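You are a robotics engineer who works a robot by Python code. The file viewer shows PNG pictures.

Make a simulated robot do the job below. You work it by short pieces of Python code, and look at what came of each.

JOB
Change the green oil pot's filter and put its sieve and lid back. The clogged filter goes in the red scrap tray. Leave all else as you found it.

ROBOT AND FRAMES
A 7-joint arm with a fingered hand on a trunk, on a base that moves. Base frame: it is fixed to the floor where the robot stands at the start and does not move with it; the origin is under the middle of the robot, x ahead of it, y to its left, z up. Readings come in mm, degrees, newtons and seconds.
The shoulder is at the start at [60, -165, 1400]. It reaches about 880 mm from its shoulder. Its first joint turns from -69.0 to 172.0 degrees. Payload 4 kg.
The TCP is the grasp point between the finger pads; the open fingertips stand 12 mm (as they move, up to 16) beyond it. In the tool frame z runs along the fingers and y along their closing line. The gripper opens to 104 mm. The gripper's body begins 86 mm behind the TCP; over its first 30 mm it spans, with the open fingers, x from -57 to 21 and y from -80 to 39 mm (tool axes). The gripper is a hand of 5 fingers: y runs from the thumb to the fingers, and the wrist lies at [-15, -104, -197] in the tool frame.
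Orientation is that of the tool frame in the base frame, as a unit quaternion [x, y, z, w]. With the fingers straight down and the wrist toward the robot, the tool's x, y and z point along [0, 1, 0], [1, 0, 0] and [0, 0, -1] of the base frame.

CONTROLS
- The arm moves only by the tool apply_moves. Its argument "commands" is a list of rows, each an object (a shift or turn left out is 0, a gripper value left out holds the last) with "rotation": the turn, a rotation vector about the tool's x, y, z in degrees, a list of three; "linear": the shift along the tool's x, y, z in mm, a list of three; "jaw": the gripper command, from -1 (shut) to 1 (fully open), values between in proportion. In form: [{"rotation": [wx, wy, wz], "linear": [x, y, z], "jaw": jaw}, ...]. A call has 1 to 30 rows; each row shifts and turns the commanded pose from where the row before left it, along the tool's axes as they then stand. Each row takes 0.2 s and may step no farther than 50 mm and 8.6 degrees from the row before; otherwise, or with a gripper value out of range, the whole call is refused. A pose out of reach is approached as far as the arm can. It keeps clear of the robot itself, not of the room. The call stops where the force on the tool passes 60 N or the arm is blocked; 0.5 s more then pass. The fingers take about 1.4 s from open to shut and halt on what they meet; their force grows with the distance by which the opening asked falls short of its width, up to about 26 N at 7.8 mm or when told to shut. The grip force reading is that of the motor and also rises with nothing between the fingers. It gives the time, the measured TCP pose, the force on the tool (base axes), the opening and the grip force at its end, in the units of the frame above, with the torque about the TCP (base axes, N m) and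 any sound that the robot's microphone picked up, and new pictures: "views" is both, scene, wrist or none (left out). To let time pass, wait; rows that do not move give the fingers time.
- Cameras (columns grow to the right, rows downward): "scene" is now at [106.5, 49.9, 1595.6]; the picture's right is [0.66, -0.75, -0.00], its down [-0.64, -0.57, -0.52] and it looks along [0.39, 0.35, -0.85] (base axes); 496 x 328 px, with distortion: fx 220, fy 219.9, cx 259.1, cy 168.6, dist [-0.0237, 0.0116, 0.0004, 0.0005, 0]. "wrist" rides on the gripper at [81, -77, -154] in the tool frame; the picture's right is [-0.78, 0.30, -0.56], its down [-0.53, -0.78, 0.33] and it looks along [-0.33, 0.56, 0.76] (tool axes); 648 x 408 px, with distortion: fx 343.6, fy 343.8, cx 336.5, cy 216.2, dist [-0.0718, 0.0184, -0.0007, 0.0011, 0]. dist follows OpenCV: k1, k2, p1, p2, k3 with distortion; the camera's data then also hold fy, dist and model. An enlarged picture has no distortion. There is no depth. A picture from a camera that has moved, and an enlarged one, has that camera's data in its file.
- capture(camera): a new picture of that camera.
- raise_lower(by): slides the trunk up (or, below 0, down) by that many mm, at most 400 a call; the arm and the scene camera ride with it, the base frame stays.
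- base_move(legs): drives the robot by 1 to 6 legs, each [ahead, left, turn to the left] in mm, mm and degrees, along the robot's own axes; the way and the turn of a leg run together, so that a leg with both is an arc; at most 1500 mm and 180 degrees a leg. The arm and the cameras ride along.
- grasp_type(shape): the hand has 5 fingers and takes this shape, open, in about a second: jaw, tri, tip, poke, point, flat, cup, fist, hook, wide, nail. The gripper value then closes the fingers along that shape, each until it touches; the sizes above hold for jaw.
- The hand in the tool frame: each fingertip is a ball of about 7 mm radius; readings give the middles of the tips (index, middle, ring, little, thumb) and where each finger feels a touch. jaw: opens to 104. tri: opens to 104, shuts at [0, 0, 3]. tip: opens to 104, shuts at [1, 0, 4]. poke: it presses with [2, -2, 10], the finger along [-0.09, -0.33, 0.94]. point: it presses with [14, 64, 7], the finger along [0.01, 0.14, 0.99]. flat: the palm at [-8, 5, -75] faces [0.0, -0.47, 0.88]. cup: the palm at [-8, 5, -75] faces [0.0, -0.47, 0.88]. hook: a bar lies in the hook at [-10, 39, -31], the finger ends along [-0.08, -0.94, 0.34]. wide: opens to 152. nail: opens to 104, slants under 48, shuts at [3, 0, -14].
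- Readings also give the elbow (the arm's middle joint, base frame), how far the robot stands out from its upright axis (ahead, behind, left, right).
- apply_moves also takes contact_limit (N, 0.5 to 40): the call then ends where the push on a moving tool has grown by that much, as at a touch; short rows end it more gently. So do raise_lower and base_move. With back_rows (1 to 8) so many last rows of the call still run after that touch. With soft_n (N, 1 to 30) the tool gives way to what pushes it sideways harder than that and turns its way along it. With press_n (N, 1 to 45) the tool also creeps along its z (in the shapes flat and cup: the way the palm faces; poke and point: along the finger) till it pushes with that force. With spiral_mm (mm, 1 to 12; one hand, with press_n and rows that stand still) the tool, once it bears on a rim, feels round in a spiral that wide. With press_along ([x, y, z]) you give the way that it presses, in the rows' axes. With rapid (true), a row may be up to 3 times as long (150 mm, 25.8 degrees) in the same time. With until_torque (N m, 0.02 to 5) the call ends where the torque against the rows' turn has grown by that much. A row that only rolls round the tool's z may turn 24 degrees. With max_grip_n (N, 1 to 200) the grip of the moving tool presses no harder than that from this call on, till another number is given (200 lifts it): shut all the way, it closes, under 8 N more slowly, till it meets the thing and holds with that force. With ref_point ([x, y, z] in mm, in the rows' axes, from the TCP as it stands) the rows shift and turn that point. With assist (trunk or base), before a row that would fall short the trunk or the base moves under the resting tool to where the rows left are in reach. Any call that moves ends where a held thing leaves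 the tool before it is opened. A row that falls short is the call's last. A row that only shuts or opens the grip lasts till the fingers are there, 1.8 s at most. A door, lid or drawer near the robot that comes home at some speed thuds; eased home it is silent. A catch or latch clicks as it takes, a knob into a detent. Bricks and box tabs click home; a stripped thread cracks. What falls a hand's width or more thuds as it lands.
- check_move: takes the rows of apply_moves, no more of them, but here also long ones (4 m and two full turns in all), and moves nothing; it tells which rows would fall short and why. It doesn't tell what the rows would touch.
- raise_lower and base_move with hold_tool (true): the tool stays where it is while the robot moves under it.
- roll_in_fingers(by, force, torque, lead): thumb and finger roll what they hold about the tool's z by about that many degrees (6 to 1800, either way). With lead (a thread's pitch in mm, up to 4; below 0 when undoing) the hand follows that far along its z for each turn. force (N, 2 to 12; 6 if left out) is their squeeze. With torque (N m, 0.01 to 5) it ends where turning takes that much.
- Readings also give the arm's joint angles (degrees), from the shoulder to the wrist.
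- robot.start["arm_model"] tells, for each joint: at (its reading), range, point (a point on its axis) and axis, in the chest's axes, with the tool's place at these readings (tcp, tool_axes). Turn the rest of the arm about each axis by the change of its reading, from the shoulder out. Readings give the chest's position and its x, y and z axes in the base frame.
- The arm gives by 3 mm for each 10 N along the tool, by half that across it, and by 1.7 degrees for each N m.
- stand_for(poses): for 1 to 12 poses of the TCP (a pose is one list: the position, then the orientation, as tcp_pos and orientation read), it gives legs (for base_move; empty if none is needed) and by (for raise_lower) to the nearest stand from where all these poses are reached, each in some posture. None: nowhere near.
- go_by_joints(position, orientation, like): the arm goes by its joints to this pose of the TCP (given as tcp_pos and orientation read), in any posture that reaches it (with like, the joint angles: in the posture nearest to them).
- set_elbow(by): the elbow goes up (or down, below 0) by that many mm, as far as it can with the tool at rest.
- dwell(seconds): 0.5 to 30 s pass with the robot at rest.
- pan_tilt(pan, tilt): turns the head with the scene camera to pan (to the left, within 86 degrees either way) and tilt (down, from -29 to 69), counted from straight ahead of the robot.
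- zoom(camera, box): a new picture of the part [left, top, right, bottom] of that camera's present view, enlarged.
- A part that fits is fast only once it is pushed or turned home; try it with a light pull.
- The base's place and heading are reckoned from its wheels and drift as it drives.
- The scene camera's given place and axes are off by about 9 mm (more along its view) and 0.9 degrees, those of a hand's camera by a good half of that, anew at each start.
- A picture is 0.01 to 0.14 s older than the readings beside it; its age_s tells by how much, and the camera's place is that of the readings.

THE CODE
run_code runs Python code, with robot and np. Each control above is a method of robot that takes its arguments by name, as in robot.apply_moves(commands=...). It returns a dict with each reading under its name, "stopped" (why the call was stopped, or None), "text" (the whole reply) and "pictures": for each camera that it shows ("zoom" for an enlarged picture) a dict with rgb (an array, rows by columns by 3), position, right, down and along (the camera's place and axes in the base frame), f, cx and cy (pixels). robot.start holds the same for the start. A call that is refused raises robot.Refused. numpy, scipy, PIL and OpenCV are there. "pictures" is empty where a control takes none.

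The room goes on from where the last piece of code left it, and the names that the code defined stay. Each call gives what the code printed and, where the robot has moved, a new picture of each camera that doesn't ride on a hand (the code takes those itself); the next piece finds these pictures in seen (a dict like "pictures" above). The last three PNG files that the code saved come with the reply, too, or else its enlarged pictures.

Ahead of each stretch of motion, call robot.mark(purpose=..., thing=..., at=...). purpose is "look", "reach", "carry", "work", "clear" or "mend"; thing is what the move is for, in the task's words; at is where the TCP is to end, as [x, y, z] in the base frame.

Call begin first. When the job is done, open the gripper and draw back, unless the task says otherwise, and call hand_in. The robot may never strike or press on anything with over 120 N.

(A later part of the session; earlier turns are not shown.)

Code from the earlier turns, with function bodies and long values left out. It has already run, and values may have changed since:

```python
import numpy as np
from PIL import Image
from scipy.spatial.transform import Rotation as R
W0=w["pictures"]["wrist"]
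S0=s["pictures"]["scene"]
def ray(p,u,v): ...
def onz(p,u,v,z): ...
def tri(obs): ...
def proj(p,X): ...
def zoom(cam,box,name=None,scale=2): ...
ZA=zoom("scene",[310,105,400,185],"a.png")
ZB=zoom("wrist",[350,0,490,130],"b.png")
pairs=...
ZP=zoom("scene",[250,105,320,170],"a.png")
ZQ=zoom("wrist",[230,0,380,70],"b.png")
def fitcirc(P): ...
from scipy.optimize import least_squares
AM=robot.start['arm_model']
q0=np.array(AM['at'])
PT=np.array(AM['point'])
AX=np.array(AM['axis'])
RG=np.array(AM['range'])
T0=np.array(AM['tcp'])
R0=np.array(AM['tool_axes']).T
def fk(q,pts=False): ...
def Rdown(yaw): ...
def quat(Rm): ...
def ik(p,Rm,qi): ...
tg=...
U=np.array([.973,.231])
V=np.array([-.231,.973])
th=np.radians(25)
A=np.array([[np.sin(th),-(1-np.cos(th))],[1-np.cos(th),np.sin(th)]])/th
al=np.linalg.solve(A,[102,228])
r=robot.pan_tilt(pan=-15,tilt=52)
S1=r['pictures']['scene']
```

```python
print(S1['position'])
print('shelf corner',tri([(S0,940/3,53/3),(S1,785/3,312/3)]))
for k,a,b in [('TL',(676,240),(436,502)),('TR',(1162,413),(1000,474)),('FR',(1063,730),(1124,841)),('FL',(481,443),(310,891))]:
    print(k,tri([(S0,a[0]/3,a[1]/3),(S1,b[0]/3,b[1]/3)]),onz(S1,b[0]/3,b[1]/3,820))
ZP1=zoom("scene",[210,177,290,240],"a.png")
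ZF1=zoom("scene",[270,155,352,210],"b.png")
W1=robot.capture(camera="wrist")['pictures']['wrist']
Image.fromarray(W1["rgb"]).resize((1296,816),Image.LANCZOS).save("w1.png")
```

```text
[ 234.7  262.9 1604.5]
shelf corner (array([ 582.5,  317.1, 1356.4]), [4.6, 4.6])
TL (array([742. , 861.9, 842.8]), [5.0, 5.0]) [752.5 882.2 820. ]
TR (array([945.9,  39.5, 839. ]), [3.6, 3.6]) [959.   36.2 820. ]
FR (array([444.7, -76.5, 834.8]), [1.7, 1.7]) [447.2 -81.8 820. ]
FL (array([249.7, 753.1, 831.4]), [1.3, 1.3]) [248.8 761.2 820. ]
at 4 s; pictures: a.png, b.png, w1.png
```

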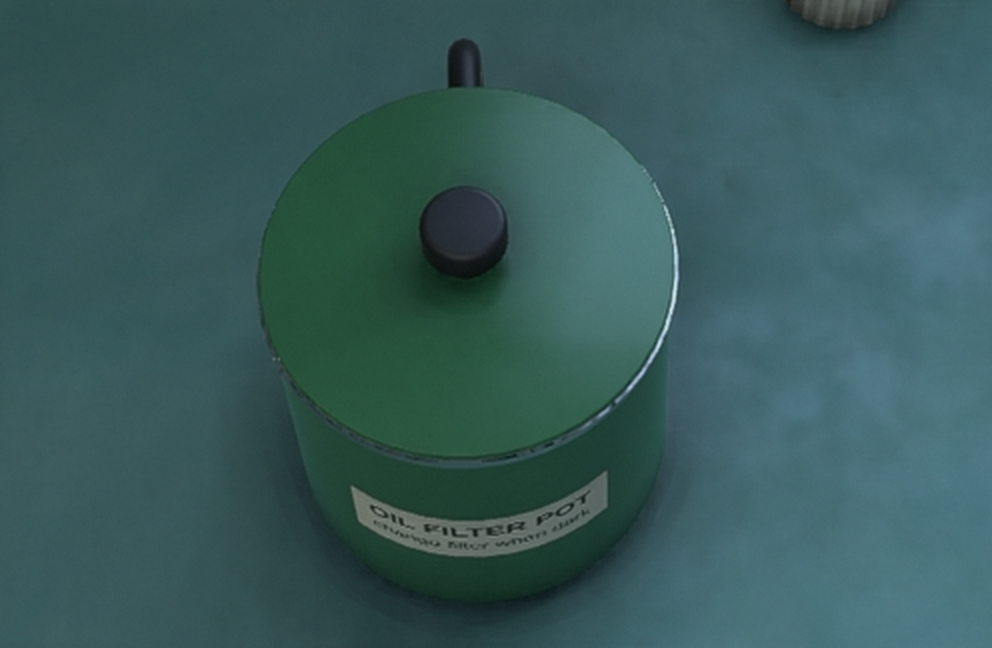

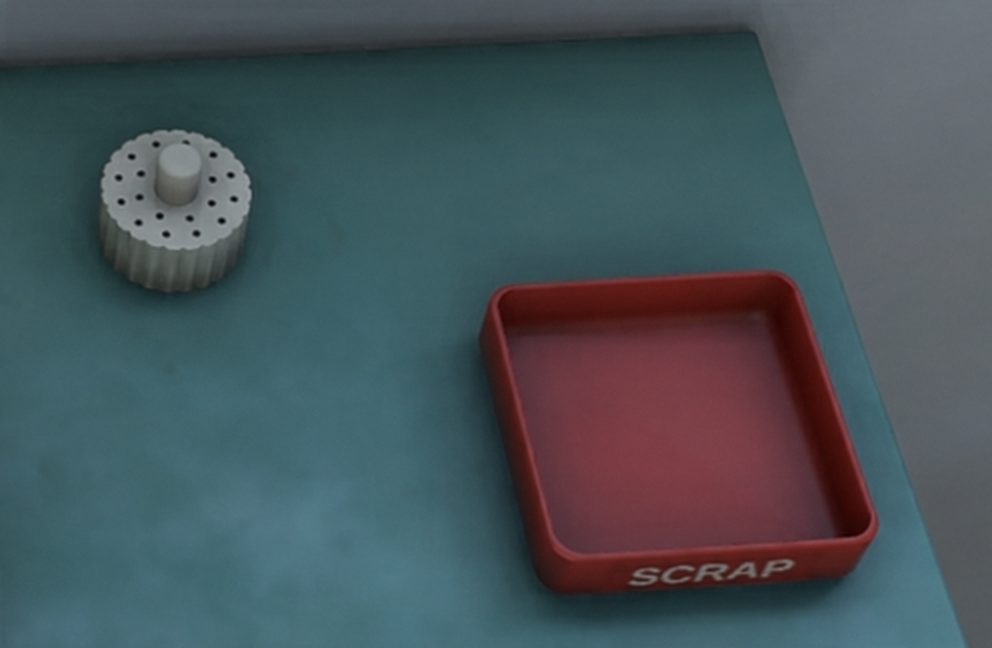

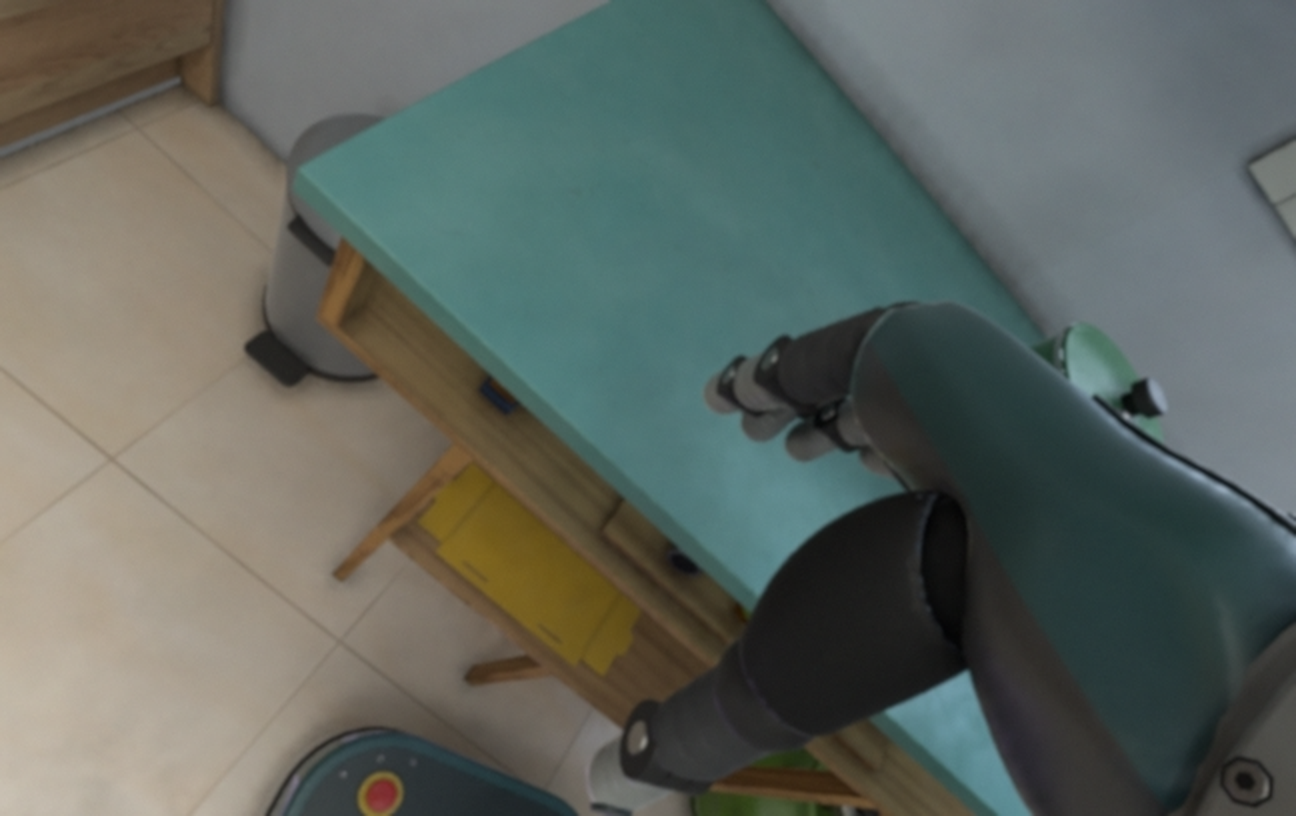

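```python
ZK1=zoom("wrist",[505,155,605,230],"a.png")
print('FL',tri([(W1,297/2,169/2),(S1,310/3,891/3)]))
print(tri([(ZP,466/2,187/2),(ZP1,464/2,220/2)]))
```

```text
FL (array([248.4, 747.4, 841.2]), [0.3, 0.3])
(array([582.5, 362.5, 989.6]), [2.8, 2.8])
at 4 s; pictures: a.png
```

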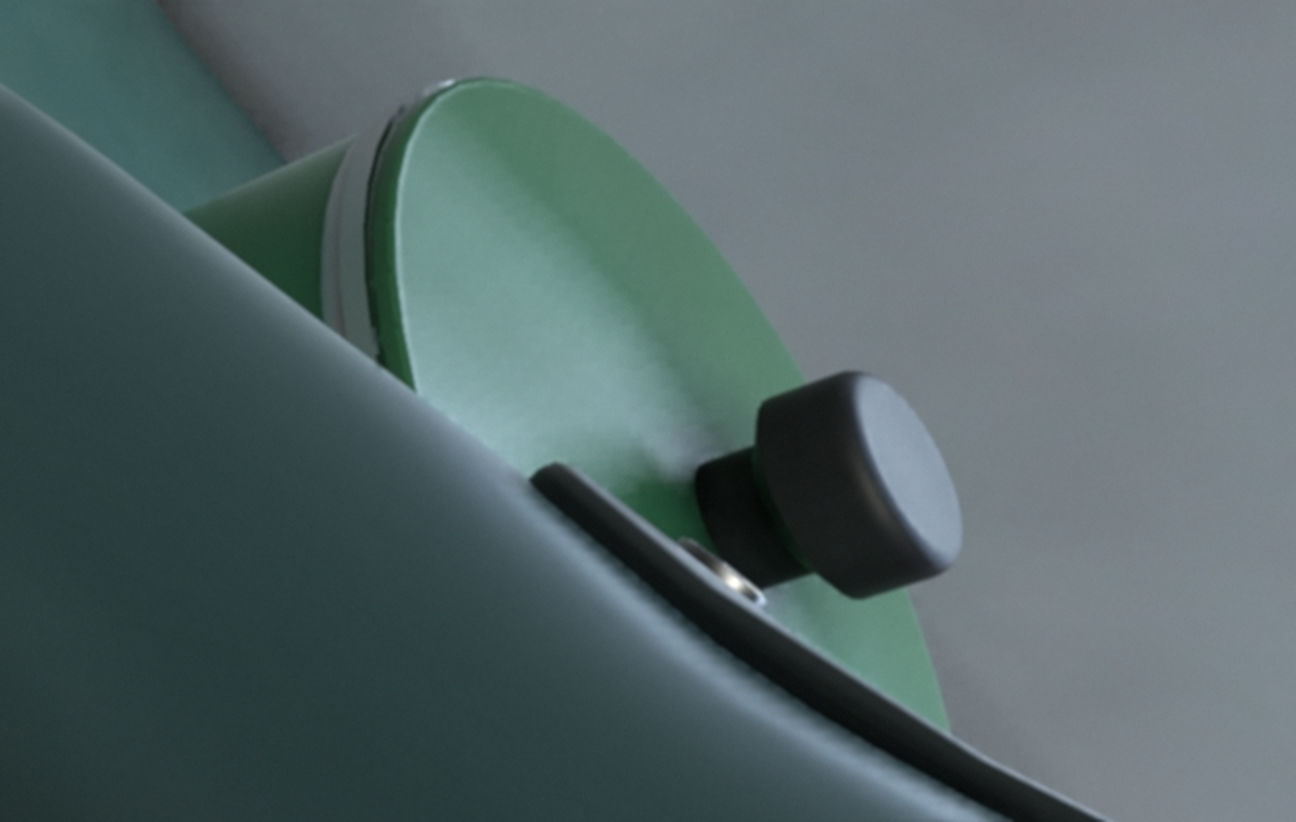

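```python
kt,res=tri([(ZK1,910/2,470/2),(ZP1,464/2,220/2)]);print(kt,res)
d=np.linalg.norm(kt-ZP1['position']); print('knob dia',88/2/ZP1['f']*d)
d=(kt-ZK1['position'])@ZK1['along']; print(d,ZK1['f'],ZK1['cx'],ZK1['cy'])
for dz in (0,-5,-10,-15,-20,-25,-30,-35,-40): print(dz,proj(ZK1,kt+[0,0,dz])*2)
ZFL=zoom("wrist",[120,55,200,115],"a.png")
ZFLs=zoom("scene",[90,270,175,326],"b.png")
ZTW=zoom("wrist",[280,160,460,408],"c.png")
print(ZTW['rgb'].shape)
```

```text
[584.8 367.1 983.5] [2.6, 2.6]
knob dia 28.127685792368485
445.6202808923491 1810.5 -861.9 334.2
0 [[908.7 491. ]]
-5 [[864.  505.9]]
-10 [[820.1 520.6]]
-15 [[776.8 535.1]]
-20 [[734.3 549.3]]
-25 [[692.5 563.3]]
-30 [[651.3 577.1]]
-35 [[610.8 590.7]]
-40 [[571. 604.]]
(411, 648, 3)
at 4 s; pictures: a.png, b.png, c.png
```

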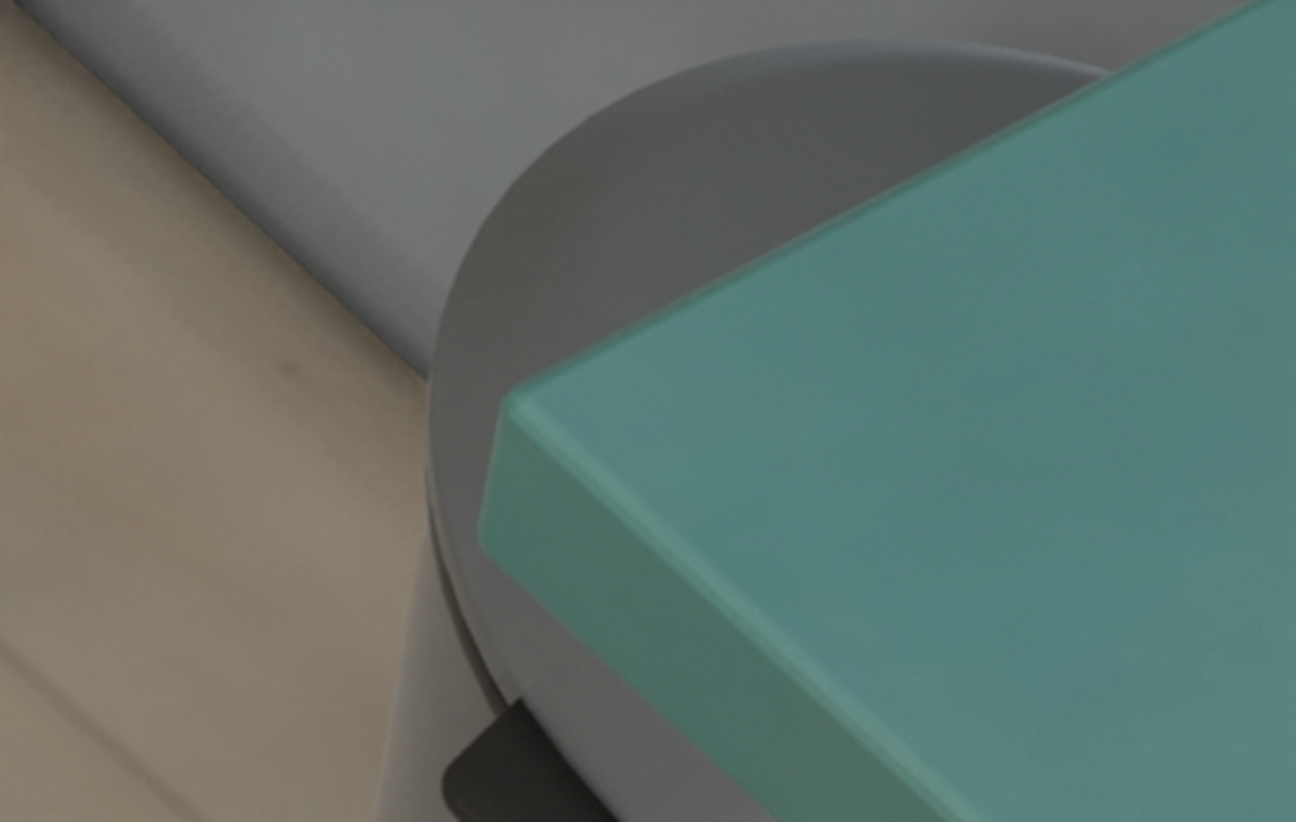

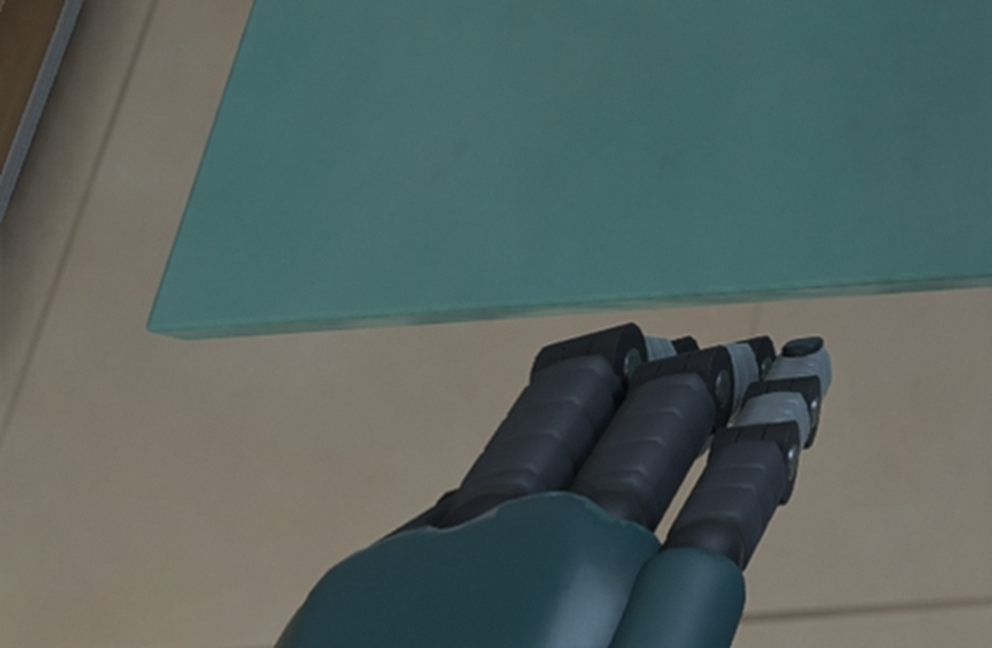

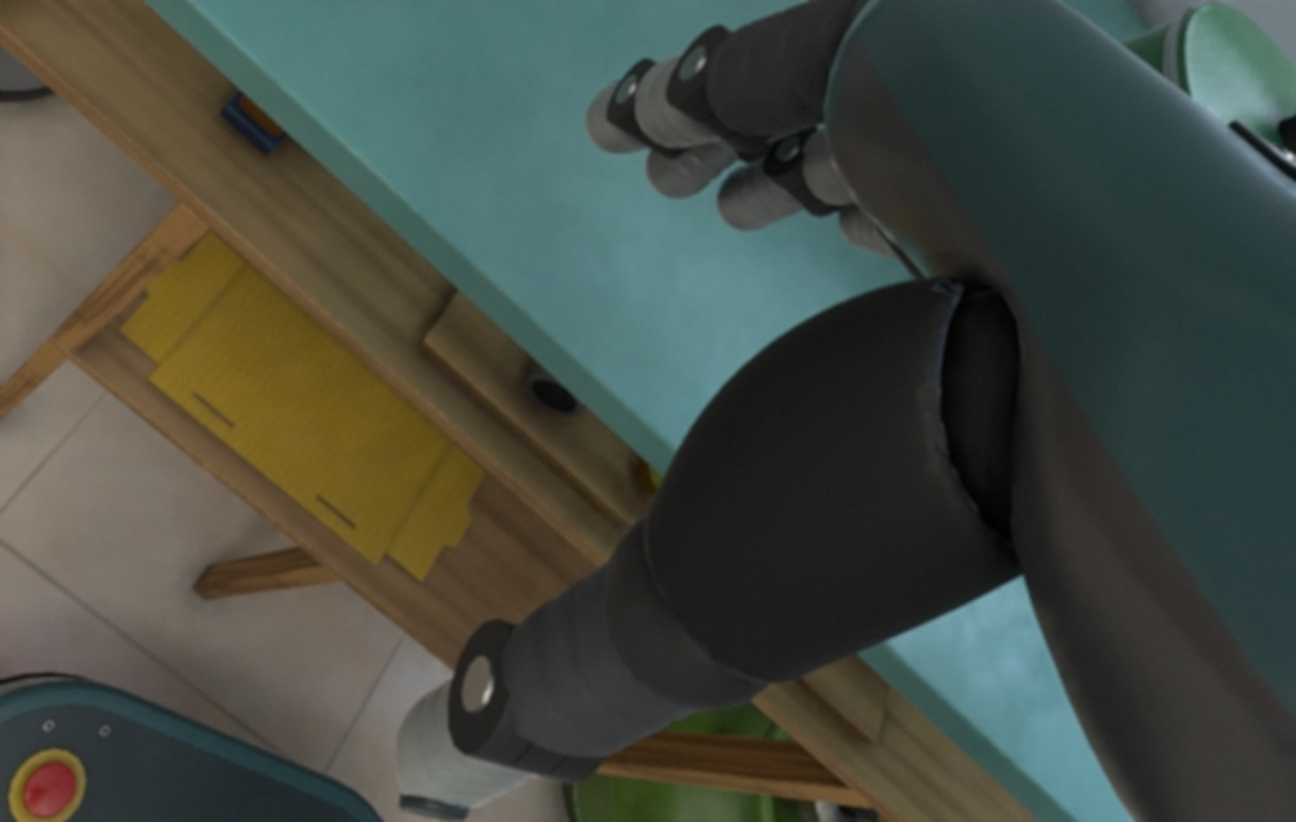

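```python
def pose(r): return np.array(r['tcp_pos'],float),R.from_quat(r['orientation']).as_matrix()
cur=r
p1,R1=pose(r)
tips1=[p1+R1@np.array(t) for t in r['fingertips']]
print(proj(ZTW,tips1)*2, ZTW['f'])
print(proj(ZFLs,tips1)*2)
# observation store: (name, pic, cam, stand, u, v, sigma_px)
OBS=[]
def ob(n,p,cam,st,u,v,s=2,sig=1.0): OBS.append((n,p,cam,st,(u+.5)/s-.5,(v+.5)/s-.5,sig))
for k,(a,b) in pairs.items():
    ob(k,ZA,'s',0,*a);ob(k,ZB,'w',0,*b)
for k,b in {'tablecorner':(756,31),'trayBL':(494,290),'trayBR':(791,274),'trayFR':(874,533),'trayFL':(560,552),'S':(645,577),'P':(778,568)}.items(): ob(k,ZF1,'s',1,*b,sig=1.5)
for k,(a,b,c) in {'labTR':((492,452),(913,212),(607,471)),'labBR':((486,497),(806,371),(607,507)),'labBL':((297,418),(291,17),(354,523))}.items():
    ob(k,ZP,'s',0,*a);ob(k,ZQ,'w',0,*b);ob(k,ZP1,'s',1,*c)
ob('knob',ZP,'s',0,466,187);ob('knob',ZP1,'s',1,464,220);ob('knob',ZK1,'w',1,910,470,sig=2)
ob('fstem',ZA,'s',0,306,155);ob('fstem',ZF1,'s',1,180,159)
ob('FL',S0,'s',0,481,443,3,.7);ob('FL',ZFLs,'s',1,146,327);ob('FL',ZFL,'w',1,510,397,sig=2)
ob('TL',S0,'s',0,676,240,3,.7);ob('TL',S1,'s',1,436,502,3,.7)
ob('FR',S0,'s',0,1063,730,3,.7);ob('FR',S1,'s',1,1124,841,3,.7)
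ob('foot',S0,'s',0,765,702,3,1);ob('foot',W0,'w',0,285,530,2,1.5);ob('foot',W1,'w',1,468,678,2,1.5)
ob('shelf',S0,'s',0,940,53,3,1);ob('shelf',S1,'s',1,785,312,3,1)
FIX={}
for n,t,uv in zip(('i1','m1','r1'),tips1,[(617,122),(679,166),(748,199)]):
    FIX[n]=t; ob(n,ZTW,'w',1,*uv,sig=3)
FLAT=[['tablecorner','FL','TL','FR'],['trayBL','trayBR','trayFR','trayFL'],['labBR','labBL']]
CAL={'s':np.zeros(6),'w':np.zeros(6),'b':np.zeros(3)}
def corr(p,cam,st=1,C=None):
    C=C or CAL
    M=np.stack([p['right'],p['down'],p['along']],1); u_,_,vt=np.linalg.svd(M); M=u_@vt
    e=C[cam]; pos=np.array(p['position'])+M@e[3:]; M=M@R.from_rotvec(np.radians(e[:3])).as_matrix()
    if st==0:
        Rz=R.from_euler('z',C['b'][2],degrees=True).as_matrix(); pos=Rz@pos+np.r_[C['b'][:2],0]; M=Rz@M
    q=dict(p); q.update(position=pos,right=M[:,0],down=M[:,1],along=M[:,2]); return q
ZKNOWN={'foot':(0,5)}
def bundle(verbose=True):
    names=sorted({o[0] for o in OBS}-set(FIX))
    X0=np.array([tri([(corr(o[1],o[2],o[3]),o[4],o[5]) for o in OBS if o[0]==n])[0] for n in names])
    def f(x):
        C={'s':x[:6],'w':x[6:12],'b':x[12:15]}; P=dict(zip(names,x[15:].reshape(-1,3))); P.update(FIX)
        cache={}; out=[]
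        for n,p,cam,st,u,v,sig in OBS:
            if id(p) not in cache: cache[id(p)]=corr(p,cam,st,C)
            s_=np.hypot(sig,0.0015*p['f'])
            out+=list((proj(cache[id(p)],P[n])[0]-[u,v])/s_)
        out+=list(x[:6]/[.55,.55,.55,5,5,8])+list(x[6:12]/[.33,.33,.33,3,3,4])+list(x[12:15]/[6,6,.5])
        for g in FLAT:
            zs=np.array([P[n][2] for n in g]); out+=list((zs-zs.mean())/.7)
        for n,(z,s_) in ZKNOWN.items(): out.append((P[n][2]-z)/s_)
        return np.array(out)
    s=least_squares(f,np.r_[CAL['s'],CAL['w'],CAL['b'],X0.ravel()],loss='soft_l1',f_scale=1.5)
    x=s.x; CAL.update(s=x[:6],w=x[6:12],b=x[12:15]); P=dict(zip(names,x[15:].reshape(-1,3)))
    sd=np.sqrt(np.diag(np.linalg.inv(s.jac.T@s.jac)))
    if verbose:
        print({k:[round(float(a),2) for a in v] for k,v in CAL.items()},'cost',round(s.cost,1))
        for i,n in enumerate(names): print(n,P[n],sd[15+3*i:18+3*i])
        rs=s.fun[:2*len(OBS)].reshape(-1,2)
        print([(o[0],o[2],o[3],e.round(1).tolist()) for o,e in zip(OBS,rs) if np.abs(e).max()>1.5])
    return P
P=bundle()
```

```text
[[584.4 127.6]
 [643.7 168.6]
 [715.8 206.1]
 [834.3 225.4]
 [396.4 763.2]] 554.9
[[ 623.3  402.9]
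 [ 702.2  376.6]
 [ 776.5  351.4]
 [ 820.9  327.2]
 [ 614.9 1105.2]]
{'s': [-0.18, -0.22, 0.15, -1.12, -0.9, 16.07], 'w': [-0.12, -0.12, 0.13, -6.42, 0.67, -2.85], 'b': [0.81, 1.63, 0.02]} cost 7.7
FL [252.8 762.5 820.6] [3.4 3.5 5.2]
FR [450.2 -67.1 820.6] [3.1 4.5 5.2]
P [703.9  51.9 835.7] [4.  4.4 4.4]
S [693.6  94.8 834. ] [4.1 4.1 4.3]
TL [754.  880.9 820.6] [8.  6.1 5.2]
foot [398.4 366.1  -0.9] [5.  4.6 5. ]
fstem [815.5 264.1 866.8] [8.3 3.7 8.9]
knob [585.8 369.1 979.2] [3.6 2.2 3.2]
labBL [527.3 399.  869.2] [3.5 1.9 3.9]
labBR [547.4 317.2 869.2] [3.4 2.2 3.9]
labTR [547.2 317.5 899.3] [3.4 2.2 3.6]
shelf [ 582.1  321.9 1347.4] [8.  4.1 5.7]
tablecorner [954.1  48.9 820.5] [6.8 5.3 5.2]
trayBL [791.2 148.8 847.2] [4.8 4.  4.2]
trayBR [816.7  48.  847.3] [4.8 4.8 4.2]
trayFL [689.8 124.6 847.1] [3.9 3.8 4.1]
trayFR [715.7  23.3 847.2] [3.9 4.6 4.1]
[]
at 4 s; pictures: none, as the robot has not moved
```

```python
def chest(r): return np.array(r['chest position']),np.array(r['chest axes']).T
c,Rc=chest(cur)
qa=np.array(cur['joint angles'])
for tgt,yaw in [((560,362,1045),25),((500,362,1040),25)]:
    qb,e=ik(Rc.T@(np.array(tgt)-c),Rc.T@Rdown(yaw),np.array([40,30,-50,70,50,-50,10.]))
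    print(qb,e)
    for s in np.linspace(0,1,11):
        p_,R_,pts=fk(qa+(qb-qa)*s,True)
        T=Rc@p_+c; Rt=Rc@R_
        print(round(s,1),'tcp',T.round(),'cam',(T+Rt@[81,-77,-154]).round(),'wrist',(Rc@pts[5]+c).round(),'elbow',(Rc@pts[3]+c).round())
def rows_to(p0,R0_,p1,R1_,n,jaw=None):
    rows=[];Rp=R0_;pp=p0;rv=R.from_matrix(R0_.T@R1_).as_rotvec()
    for i in range(1,n+1):
        pn=p0+(p1-p0)*i/n; Rn=R0_@R.from_rotvec(rv*i/n).as_matrix()
        row={'linear':(Rp.T@(pn-pp)).tolist(),'rotation':np.degrees(R.from_matrix(Rp.T@Rn).as_rotvec()).tolist()}
        if jaw is not None: row['jaw']=jaw
        rows.append(row);pp=pn;Rp=Rn
    return rows
print(robot.check_move(commands=rows_to(p1,R1,np.array([560,362,1045.]),Rdown(25),10))['text'])
```

```text
[ 54.4  44.7 -80.8 122.8  24.  -81.3  79.1] 0.022142300422768612
0.0 tcp [197. 525. 978.] cam [  93.  566. 1132.] wrist [ 109.  468. 1176.] elbow [ 185.  175. 1071.]
0.1 tcp [ 267.  584. 1026.] cam [ 137.  562. 1162.] wrist [ 141.  454. 1156.] elbow [ 229.  159. 1065.]
0.2 tcp [ 299.  622. 1098.] cam [ 159.  534. 1193.] wrist [ 177.  440. 1142.] elbow [ 273.  144. 1065.]
0.3 tcp [ 289.  635. 1162.] cam [ 172.  492. 1207.] wrist [ 217.  426. 1134.] elbow [ 317.  127. 1072.]
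0.4 tcp [ 254.  627. 1191.] cam [ 189.  449. 1207.] wrist [ 258.  411. 1132.] elbow [ 359.  111. 1085.]
0.5 tcp [ 223.  603. 1176.] cam [ 215.  414. 1203.] wrist [ 299.  396. 1137.] elbow [ 399.   93. 1104.]
0.6 tcp [ 220.  568. 1127.] cam [ 247.  395. 1202.] wrist [ 340.  380. 1147.] elbow [ 434.   74. 1128.]
0.7 tcp [ 260.  527. 1068.] cam [ 280.  392. 1200.] wrist [ 378.  363. 1164.] elbow [ 464.   54. 1156.]
0.8 tcp [ 341.  481. 1024.] cam [ 320.  399. 1194.] wrist [ 414.  345. 1186.] elbow [ 488.   33. 1188.]
0.9 tcp [ 448.  427. 1013.] cam [ 377.  407. 1189.] wrist [ 445.  325. 1212.] elbow [ 505.   10. 1221.]
1.0 tcp [ 560.  362. 1045.] cam [ 456.  403. 1199.] wrist [ 472.  304. 1242.] elbow [ 516.  -13. 1255.]
[ 52.1  41.9 -85.  129.9  18.3 -89.2  85.9] 0.03848856727230642
0.0 tcp [197. 525. 978.] cam [  93.  566. 1132.] wrist [ 109.  468. 1176.] elbow [ 185.  175. 1071.]
0.1 tcp [ 262.  588. 1035.] cam [ 132.  561. 1171.] wrist [ 137.  452. 1161.] elbow [ 227.  160. 1065.]
0.2 tcp [ 284.  626. 1117.] cam [ 148.  528. 1208.] wrist [ 169.  437. 1151.] elbow [ 269.  145. 1065.]
0.3 tcp [ 260.  634. 1187.] cam [ 154.  481. 1225.] wrist [ 202.  422. 1146.] elbow [ 311.  130. 1071.]
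0.4 tcp [ 211.  618. 1216.] cam [ 166.  433. 1225.] wrist [ 236.  407. 1146.] elbow [ 352.  115. 1082.]
0.5 tcp [ 169.  586. 1196.] cam [ 187.  398. 1220.] wrist [ 271.  391. 1151.] elbow [ 390.   98. 1099.]
0.6 tcp [ 161.  546. 1140.] cam [ 212.  380. 1218.] wrist [ 304.  375. 1160.] elbow [ 424.   81. 1121.]
0.7 tcp [ 199.  505. 1074.] cam [ 236.  379. 1212.] wrist [ 336.  359. 1174.] elbow [ 454.   62. 1147.]
0.8 tcp [ 279.  462. 1025.] cam [ 268.  390. 1200.] wrist [ 365.  341. 1192.] elbow [ 479.   42. 1175.]
0.9 tcp [ 387.  416. 1010.] cam [ 320.  403. 1188.] wrist [ 390.  323. 1213.] elbow [ 499.   22. 1206.]
1.0 tcp [ 500.  362. 1040.] cam [ 396.  403. 1194.] wrist [ 412.  304. 1237.] elbow [ 512.   -0. 1238.]
would fall short: row 10 (row 10: joint 5, 7 at its end (1 is at the shoulder); short by 22.0 mm and 1.0 degrees; another posture of the arm reaches the last pose; with assist the robot looks for a place from which the rows are in reach)
fingertips at the last pose, as now bent (base frame): [[609.0, 393.0, 1043.0], [617.0, 378.0, 1042.0], [625.0, 363.0, 1046.0], [629.0, 348.0, 1065.0], [506.0, 338.0, 1044.0]]
at 4 s; pictures: scene
```

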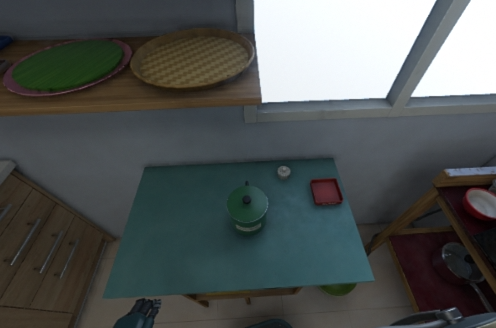

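```python
def ik2(p,Rm,qi,q2):
    def f(q):
        a,b=fk(q); return np.r_[(a-p),R.from_matrix(b.T@Rm).as_rotvec()*300,(q[1]-q2)]
    s=least_squares(f,qi,bounds=(RG[:,0],RG[:,1])); return s.x,np.linalg.norm(s.fun[:6])
for tgt in [(570,365,1040),(586,369,1040)]:
  for yaw in (25,35,45):
    for q2 in (25,35,45,55):
        qb,e=ik2(Rc.T@(np.array(tgt)-c),Rc.T@Rdown(yaw),np.array([40,30,-50,70,50,-50,10.]),q2)
        Ts=np.array([Rc@fk(qa+(qb-qa)*s)[0]+c for s in np.linspace(0,1,41)])
        a,b=Ts[0],Ts[-1]; t=np.clip((Ts-a)@(b-a)/((b-a)@(b-a)),0,1)
        dev=np.linalg.norm(Ts-(a+np.outer(t,b-a)),axis=1).max()
        print(tgt,yaw,qb.round(),round(e,1),'dev',round(dev),'minz late',Ts[25:,2].min().round())
```

```text
(570, 365, 1040) 25 [ 18.  25. -36. 121.   8. -90.  42.] 0.0 dev 269 minz late 1032.0
(570, 365, 1040) 25 [ 29.  35. -50. 121.  15. -88.  56.] 0.0 dev 251 minz late 1022.0
(570, 365, 1040) 25 [ 62.  45. -90. 121.  26. -77.  84.] 0.0 dev 234 minz late 1003.0
(570, 365, 1040) 25 [ 62.  45. -90. 121.  26. -77.  84.] 2.2 dev 233 minz late 1004.0
(570, 365, 1040) 35 [ 16.  25. -31. 120.  13. -86.  30.] 0.0 dev 265 minz late 1036.0
(570, 365, 1040) 35 [ 25.  35. -44. 120.  19. -82.  43.] 0.0 dev 246 minz late 1029.0
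(570, 365, 1040) 35 [ 43.  45. -67. 120.  25. -75.  60.] 0.0 dev 230 minz late 1019.0
(570, 365, 1040) 35 [ 63.  48. -90. 121.  28. -68.  74.] 1.5 dev 226 minz late 1011.0
(570, 365, 1040) 45 [ 15.  25. -27. 120.  21. -83.  18.] 0.0 dev 259 minz late 1039.0
(570, 365, 1040) 45 [ 22.  35. -39. 120.  25. -78.  30.] 0.0 dev 240 minz late 1035.0
(570, 365, 1040) 45 [ 37.  45. -58. 120.  29. -70.  45.] 0.0 dev 224 minz late 1028.0
(570, 365, 1040) 45 [ 63.  50. -90. 120.  32. -60.  63.] 1.0 dev 217 minz late 1018.0
(586, 369, 1040) 25 [ 20.  25. -36. 118.   9. -89.  42.] 0.0 dev 266 minz late 1031.0
(586, 369, 1040) 25 [ 31.  35. -50. 118.  16. -86.  56.] 0.0 dev 247 minz late 1021.0
(586, 369, 1040) 25 [ 64.  45. -90. 118.  28. -75.  82.] 0.1 dev 231 minz late 1002.0
(586, 369, 1040) 25 [ 64.  45. -90. 118.  28. -75.  82.] 2.2 dev 230 minz late 1003.0
(586, 369, 1040) 35 [ 18.  25. -31. 118.  15. -85.  29.] 0.0 dev 262 minz late 1036.0
(586, 369, 1040) 35 [ 27.  35. -44. 118.  21. -81.  42.] 0.0 dev 242 minz late 1028.0
(586, 369, 1040) 35 [ 46.  45. -69. 118.  27. -73.  60.] 0.0 dev 226 minz late 1018.0
(586, 369, 1040) 35 [ 64.  48. -90. 118.  30. -66.  72.] 1.6 dev 222 minz late 1010.0
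(586, 369, 1040) 45 [ 17.  25. -28. 117.  22. -82.  17.] 0.0 dev 256 minz late 1039.0
(586, 369, 1040) 45 [ 25.  35. -40. 117.  27. -76.  29.] 0.0 dev 236 minz late 1034.0
(586, 369, 1040) 45 [ 40.  45. -60. 117.  31. -68.  44.] 0.0 dev 220 minz late 1027.0
(586, 369, 1040) 45 [ 64.  50. -90. 117.  34. -58.  61.] 1.1 dev 214 minz late 1017.0
at 4 s; pictures: none, as the robot has not moved
```

```python
robot.mark(purpose="reach",thing="lid of the green oil pot",at=[586,369,974])
r=robot.grasp_type(shape="tri"); print(r['fingertips'],r['gripper_width'])
try:
    r=robot.go_by_joints(position=[578,366,1045],orientation=quat(Rdown(35)).tolist(),like=[33,40,-55,119,23,-78,50])
    print(r['text'])
except robot.Refused as e: print('refused',e)
cur=r
W2=robot.capture(camera="wrist")['pictures']['wrist']
Image.fromarray(W2["rgb"]).resize((1296,816),Image.LANCZOS).save("w.png")
```

```text
[[7.4, 57.2, 3.2], [-9.1, 58.4, 3.8], [-24.7, -7.0, -52.9], [-37.4, -8.8, -56.5], [-0.6, -59.5, 1.9]] 102.0
clock: 10.4
tcp_pos: [578.0, 366.5, 1044.2]
orientation: [0.462, 0.887, 0.0, 0.001]
ft_force: [-0.7, 0.3, -0.2]
moment: [0.01, -0.01, 0.01]
gripper_width: 102.0
grasp_force: 0.1
shape: tri
fingertips: [[7.4, 57.2, 3.2], [-9.1, 58.4, 3.8], [-24.6, -7.3, -55.2], [-35.6, -8.1, -62.2], [-0.4, -59.6, 1.4]]
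joint angles: [32.1, 39.4, -52.0, 120.2, 22.2, -80.1, 49.5]
elbow: [457.8, -14.3, 1179.9]
trunk travel left (down, up): [-895.0, 15.0]
robot x, y, heading: [107.1, 229.5, 25.3]
stands out: [563.0, 240.0, 240.0, 449.0]
chest position: [110.9, 224.4, 1399.4]
chest axes: [[0.906, 0.4232, -0.0019], [-0.4232, 0.906, 0.0023], [0.0027, -0.0013, 1.0]]
head pan, tilt: [-15.0, 52.1]
at 10 s; pictures: scene, w.png
```

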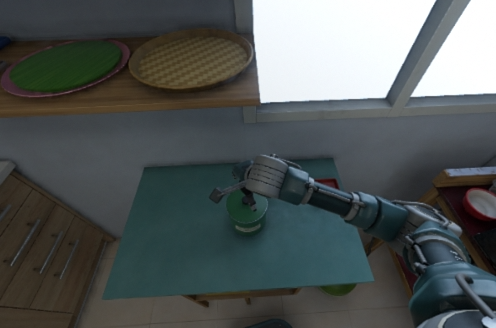

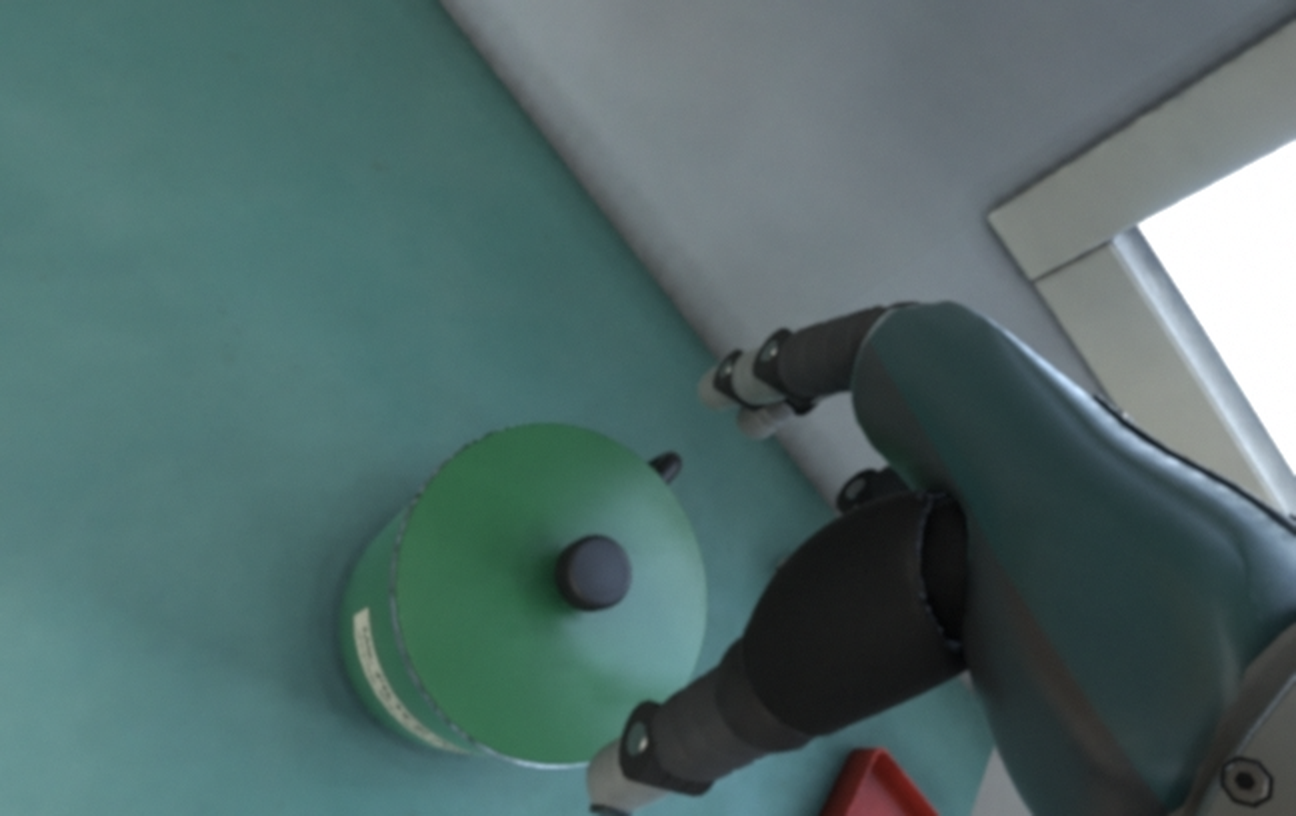

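```python
ZK2=zoom("wrist",[160,200,400,395],"a.png")
ZS2=zoom("scene",[205,150,295,240],"b.png")
ZT2=zoom("wrist",[335,150,415,230],"c.png")
p2,R2=pose(cur)
print(proj(corr(ZK2,'w'),P['knob'])*2)
print(proj(corr(ZT2,'w'),[p2+R2@np.array(t) for t in cur['fingertips'][:2]])*2, 7*ZT2['f']/215*2)
print(proj(corr(ZS2,'s'),[p2+R2@np.array(t) for t in cur['fingertips']])*2)
```

```text
[[745.2 348.5]]
[[503.2 453.3]
 [692.4 582.7]] 114.30511627906978
[[395.1 196.9]
 [429.9 182.3]
 [520.8 204.4]
 [547.7 185.3]
 [522.9 410.3]]
at 10 s; pictures: a.png, b.png, c.png
```

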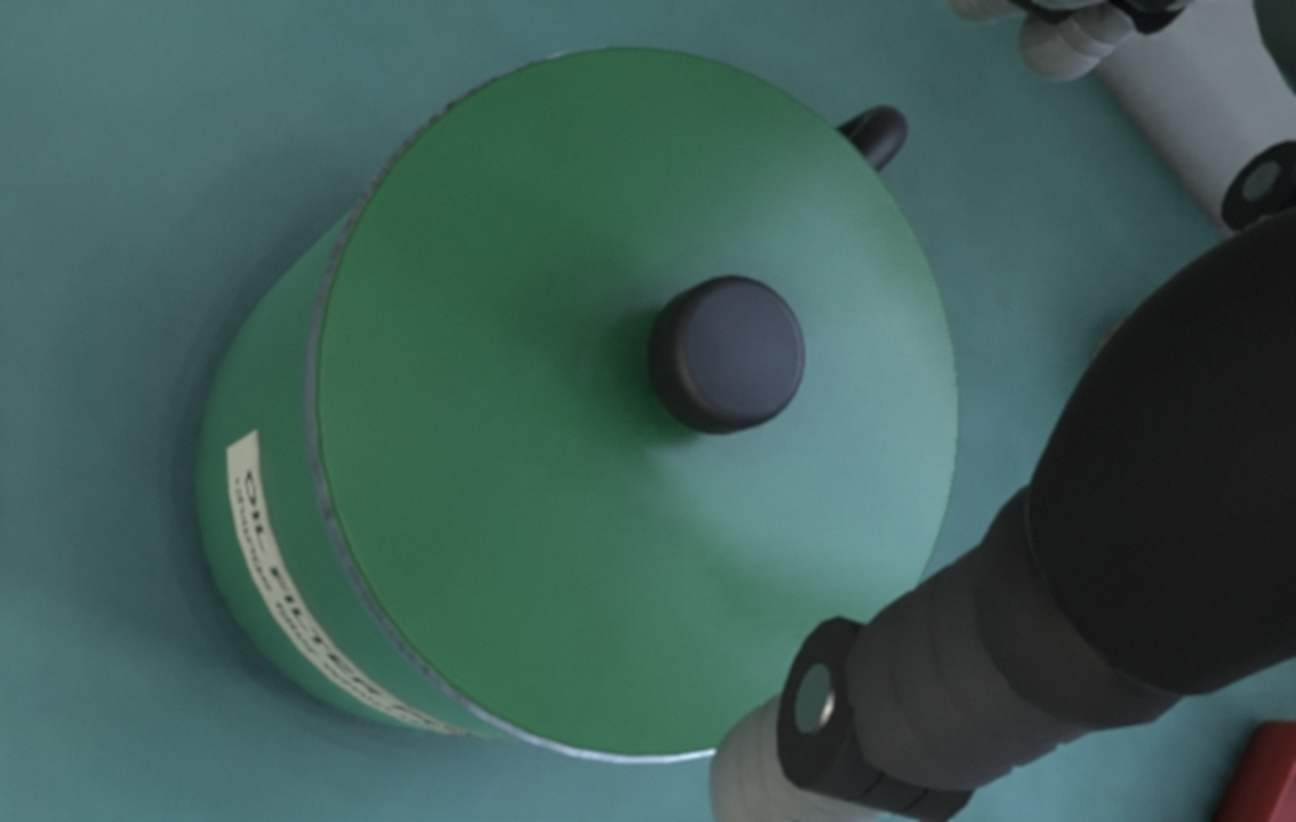

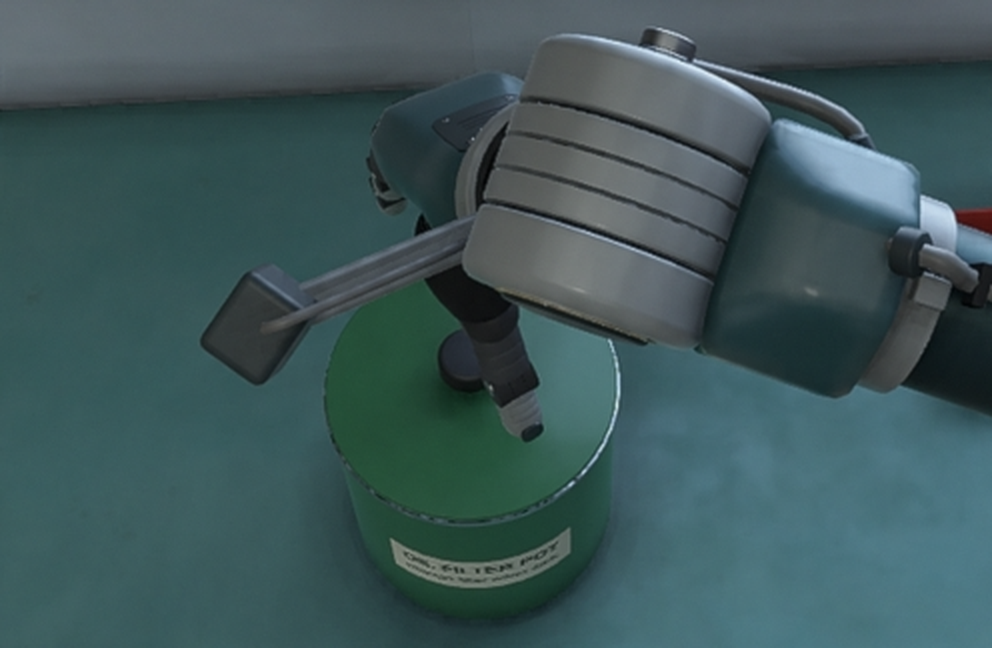

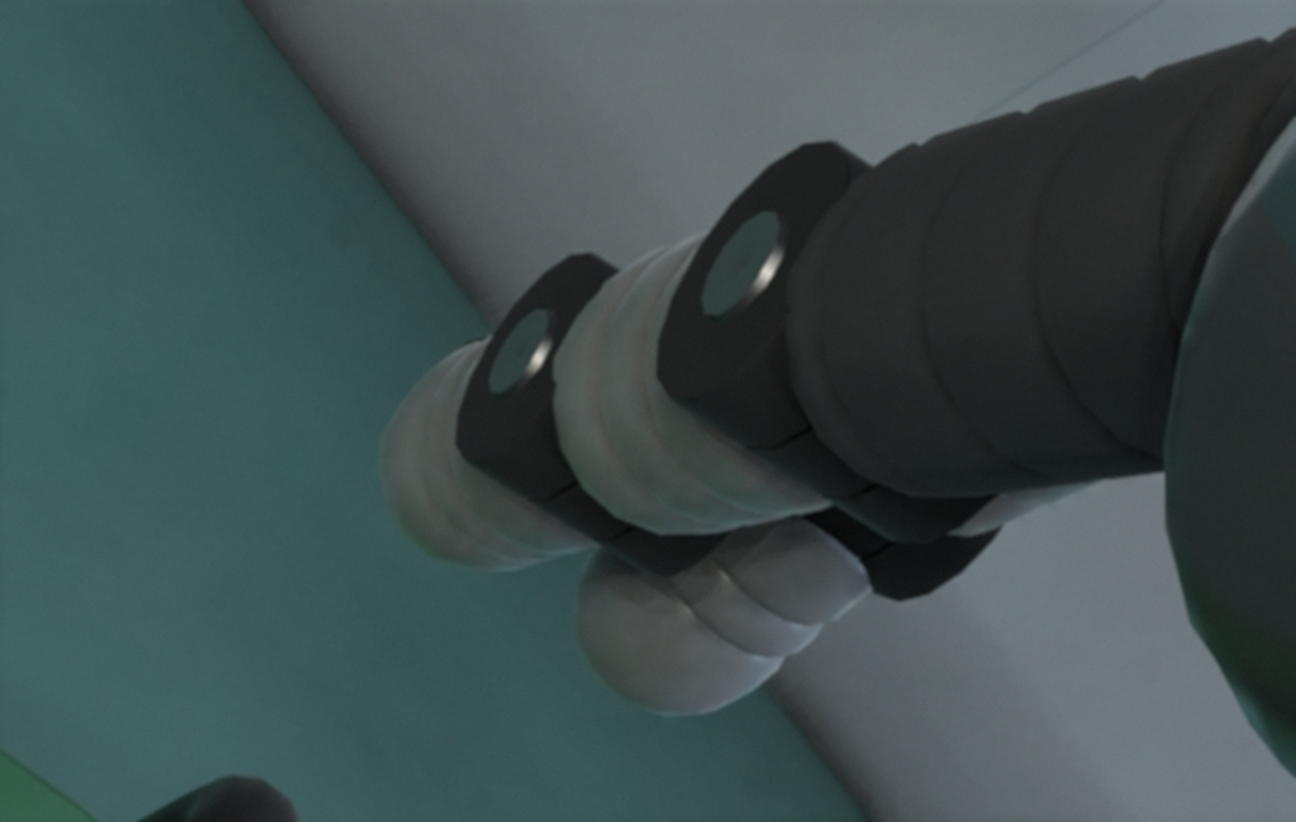

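```python
ob('knob',ZK2,'w',1,742,350,sig=1)
ob('labTL',ZK2,'w',1,257,431);ob('labTL',ZP1,'s',1,351,486);ob('labTL',ZP,'s',0,299,373);ob('labBL',ZK2,'w',1,227,449)
FLAT.append(['labTL','labTR'])
ob('trayBL',W2,'w',1,872,748,2,1.5)
ob('labTL',ZS2,'s',1,390,538);ob('labTR',ZS2,'s',1,570,527);ob('labBR',ZS2,'s',1,570,553)
FIX['t2']=p2+R2@np.array(cur['fingertips'][4]); ob('t2',ZS2,'s',1,524,419,sig=2.5)
FIX['i2']=p2+R2@np.array(cur['fingertips'][0]); ob('i2',ZT2,'w',1,492,458,sig=8)
FIX['m2']=p2+R2@np.array(cur['fingertips'][1]); ob('m2',ZT2,'w',1,680,611,sig=8)
P=bundle()
def px(u,v,s=2): return ((u+.5)/s-.5,(v+.5)/s-.5)
def circ3(views,z0,r0,c0):
    # views: list of (pic,cam,[(u,v)...]) ; fit a level circle
    def f(x):
        out=[]
        for p,cam,uv in views:
            q=corr(p,cam)
            for u,v in uv: out.append(np.linalg.norm(onz(q,*px(u,v),x[2])[:2]-x[:2])-x[3])
        return out
    s=least_squares(f,[c0[0],c0[1],z0,r0]); return s.x,round(float(np.std(s.fun)),2)
lidW=[(320,370),(345,245),(400,160),(500,78),(630,47),(760,80),(880,175),(940,300),(958,420),(935,550),(650,755),(520,728),(410,648),(340,520)]
lidS=[(262,270),(285,190),(360,115),(465,87),(570,108),(648,180),(672,270),(650,360),(570,435),(470,457),(370,435),(295,375)]
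print(circ3([(ZK2,'w',lidW),(ZP1,'s',lidS)],945,68,(586,369)))
```

```text
{'s': [-0.29, -0.26, 0.23, 0.03, -2.37, 19.43], 'w': [-0.23, -0.27, 0.12, -5.26, -0.4, -1.42], 'b': [1.91, 1.45, 0.04]} cost 13.4
FL [254.9 763.6 818.1] [2.2 2.1 4. ]
FR [451.9 -66.7 818.1] [2.6 2.9 4.1]
P [704.5  52.2 834.4] [2.7 2.4 3.4]
S [694.3  95.  832.8] [2.6 2.2 3.3]
TL [756.1 880.5 818.1] [5.4 4.7 4.1]
foot [397.5 366.4  -1. ] [4.3 4.4 5. ]
fstem [816.6 263.9 864.6] [7.2 2.1 8.6]
knob [587.2 369.3 977.5] [1.9 0.7 2.5]
labBL [528.9 398.  868.6] [1.4 0.8 2.4]
labBR [548.5 316.8 868.5] [1.6 1.  2.5]
labTL [529.  397.6 898.5] [1.4 0.8 2.5]
labTR [548.4 317.  898.5] [1.7 1.  2.4]
shelf [ 584.3  321.3 1345.2] [7.3 3.2 5.2]
tablecorner [954.7  49.  818.1] [4.4 3.1 4. ]
trayBL [791.2 149.  845.6] [2.9 2.1 3.2]
trayBR [817.   48.3 845.7] [3.  2.7 3.2]
trayFL [690.8 124.6 845.6] [2.3 2.  3.1]
trayFR [716.4  23.6 845.7] [2.4 2.6 3.1]
[('trayBL', 'w', 1, [2.7, 0.1])]
(array([589. , 369.1, 949.1,  66.7]), 0.63)
at 10 s; pictures: none, as the robot has not moved
```

```python
def jw(w,full=102.): return float(np.clip(2*w/full-1,-1,1))
def path_rows(wps,R1_=None,speed=30,jaw=None,blend=25,n=None,start=None,jaw_span=(0,1),rot_span=(0,1)):
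    """rows along a rounded polyline with eased speed; jaw=(from,to) or a value"""
    p0,R0_=start if start else pose(cur)
    if R1_ is None: R1_=R0_
    pts=[p0]+[np.array(w,float) for w in wps]; dense=[pts[0]]
    for i in range(1,len(pts)-1):
        a,b,c_=pts[i-1],pts[i],pts[i+1]
        bl=blend[i-1] if hasattr(blend,'__len__') else blend
        la,lc=np.linalg.norm(b-a),np.linalg.norm(c_-b)
        s=b+(a-b)/la*min(bl,la*(.5 if i>1 else .95)); e=b+(c_-b)/lc*min(bl,lc*(.5 if i<len(pts)-2 else .95))
        for t in np.linspace(0,1,15): dense.append((1-t)**2*s+2*t*(1-t)*b+t*t*e)
    dense.append(pts[-1]); dense=np.array(dense)
    L=np.r_[0,np.cumsum(np.linalg.norm(np.diff(dense,axis=0),axis=1))]
    rv=R.from_matrix(R0_.T@R1_).as_rotvec()
    if n is None: n=int(max(3,np.ceil(L[-1]/speed*1.3)+1,np.ceil(np.degrees(np.linalg.norm(rv))/5.5/(rot_span[1]-rot_span[0]))))
    n=min(n,30)
    v=np.minimum(1,np.minimum((np.arange(n)+.6)/2.6,(n-np.arange(n)-.5)/3.2)); s=np.cumsum(v)/v.sum()
    rows=[];pp,Rp=p0,R0_
    for si in s:
        pn=np.array([np.interp(si*L[-1],L,dense[:,k]) for k in range(3)])
        Rn=R0_@R.from_rotvec(rv*np.clip((si-rot_span[0])/(rot_span[1]-rot_span[0]),0,1)).as_matrix()
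        row={'linear':(Rp.T@(pn-pp)).tolist(),'rotation':np.degrees(R.from_matrix(Rp.T@Rn).as_rotvec()).tolist()}
        if jaw is not None:
            row['jaw']=float(jaw[0]+(jaw[1]-jaw[0])*np.clip((si-jaw_span[0])/(jaw_span[1]-jaw_span[0]),0,1)) if hasattr(jaw,'__len__') else float(jaw)
        rows.append(row);pp,Rp=pn,Rn
    return rows
def show(r):
    for l in r['text'].split('\n'):
        if not l.startswith(('chest','trunk','robot x','stands','head','shape')): print(l)
def run(rows,**k):
    global cur
    cur=robot.apply_moves(commands=rows,**k); show(cur); return cur
def wpic(name="w.png"):
    w=robot.capture(camera="wrist")['pictures']['wrist']
    Image.fromarray(w["rgb"]).resize((1296,816),Image.LANCZOS).save(name); return w
RD=Rdown(35)
run(path_rows([(587.5,369.2,1010),(587.5,369.2,976)],RD,speed=18,jaw=(1,jw(48)),jaw_span=(0,.7)))
ZK3=zoom("wrist",[230,170,430,350],"a.png")
ZS3=zoom("scene",[205,150,295,240],"b.png")
```

```text
clock: 12.3
tcp_pos: [587.2, 369.7, 976.3]
orientation: [0.462, 0.887, -0.001, 0.0]
ft_force: [-0.3, 0.0, 0.4]
moment: [-0.03, -0.01, 0.0]
gripper_width: 48.9
grasp_force: 0.0
fingertips: [[9.4, 30.1, 4.0], [-9.7, 33.4, 4.6], [-26.0, -7.2, -55.2], [-35.6, -8.1, -62.2], [-0.9, -32.2, 2.4]]
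joint angles: [28.2, 37.9, -55.2, 111.1, 16.8, -69.8, 49.7]
elbow: [441.2, -12.4, 1159.8]
joints allow a turn about the tool's z of: [70.0, -220.0]
at 12 s; pictures: scene, a.png, b.png
```

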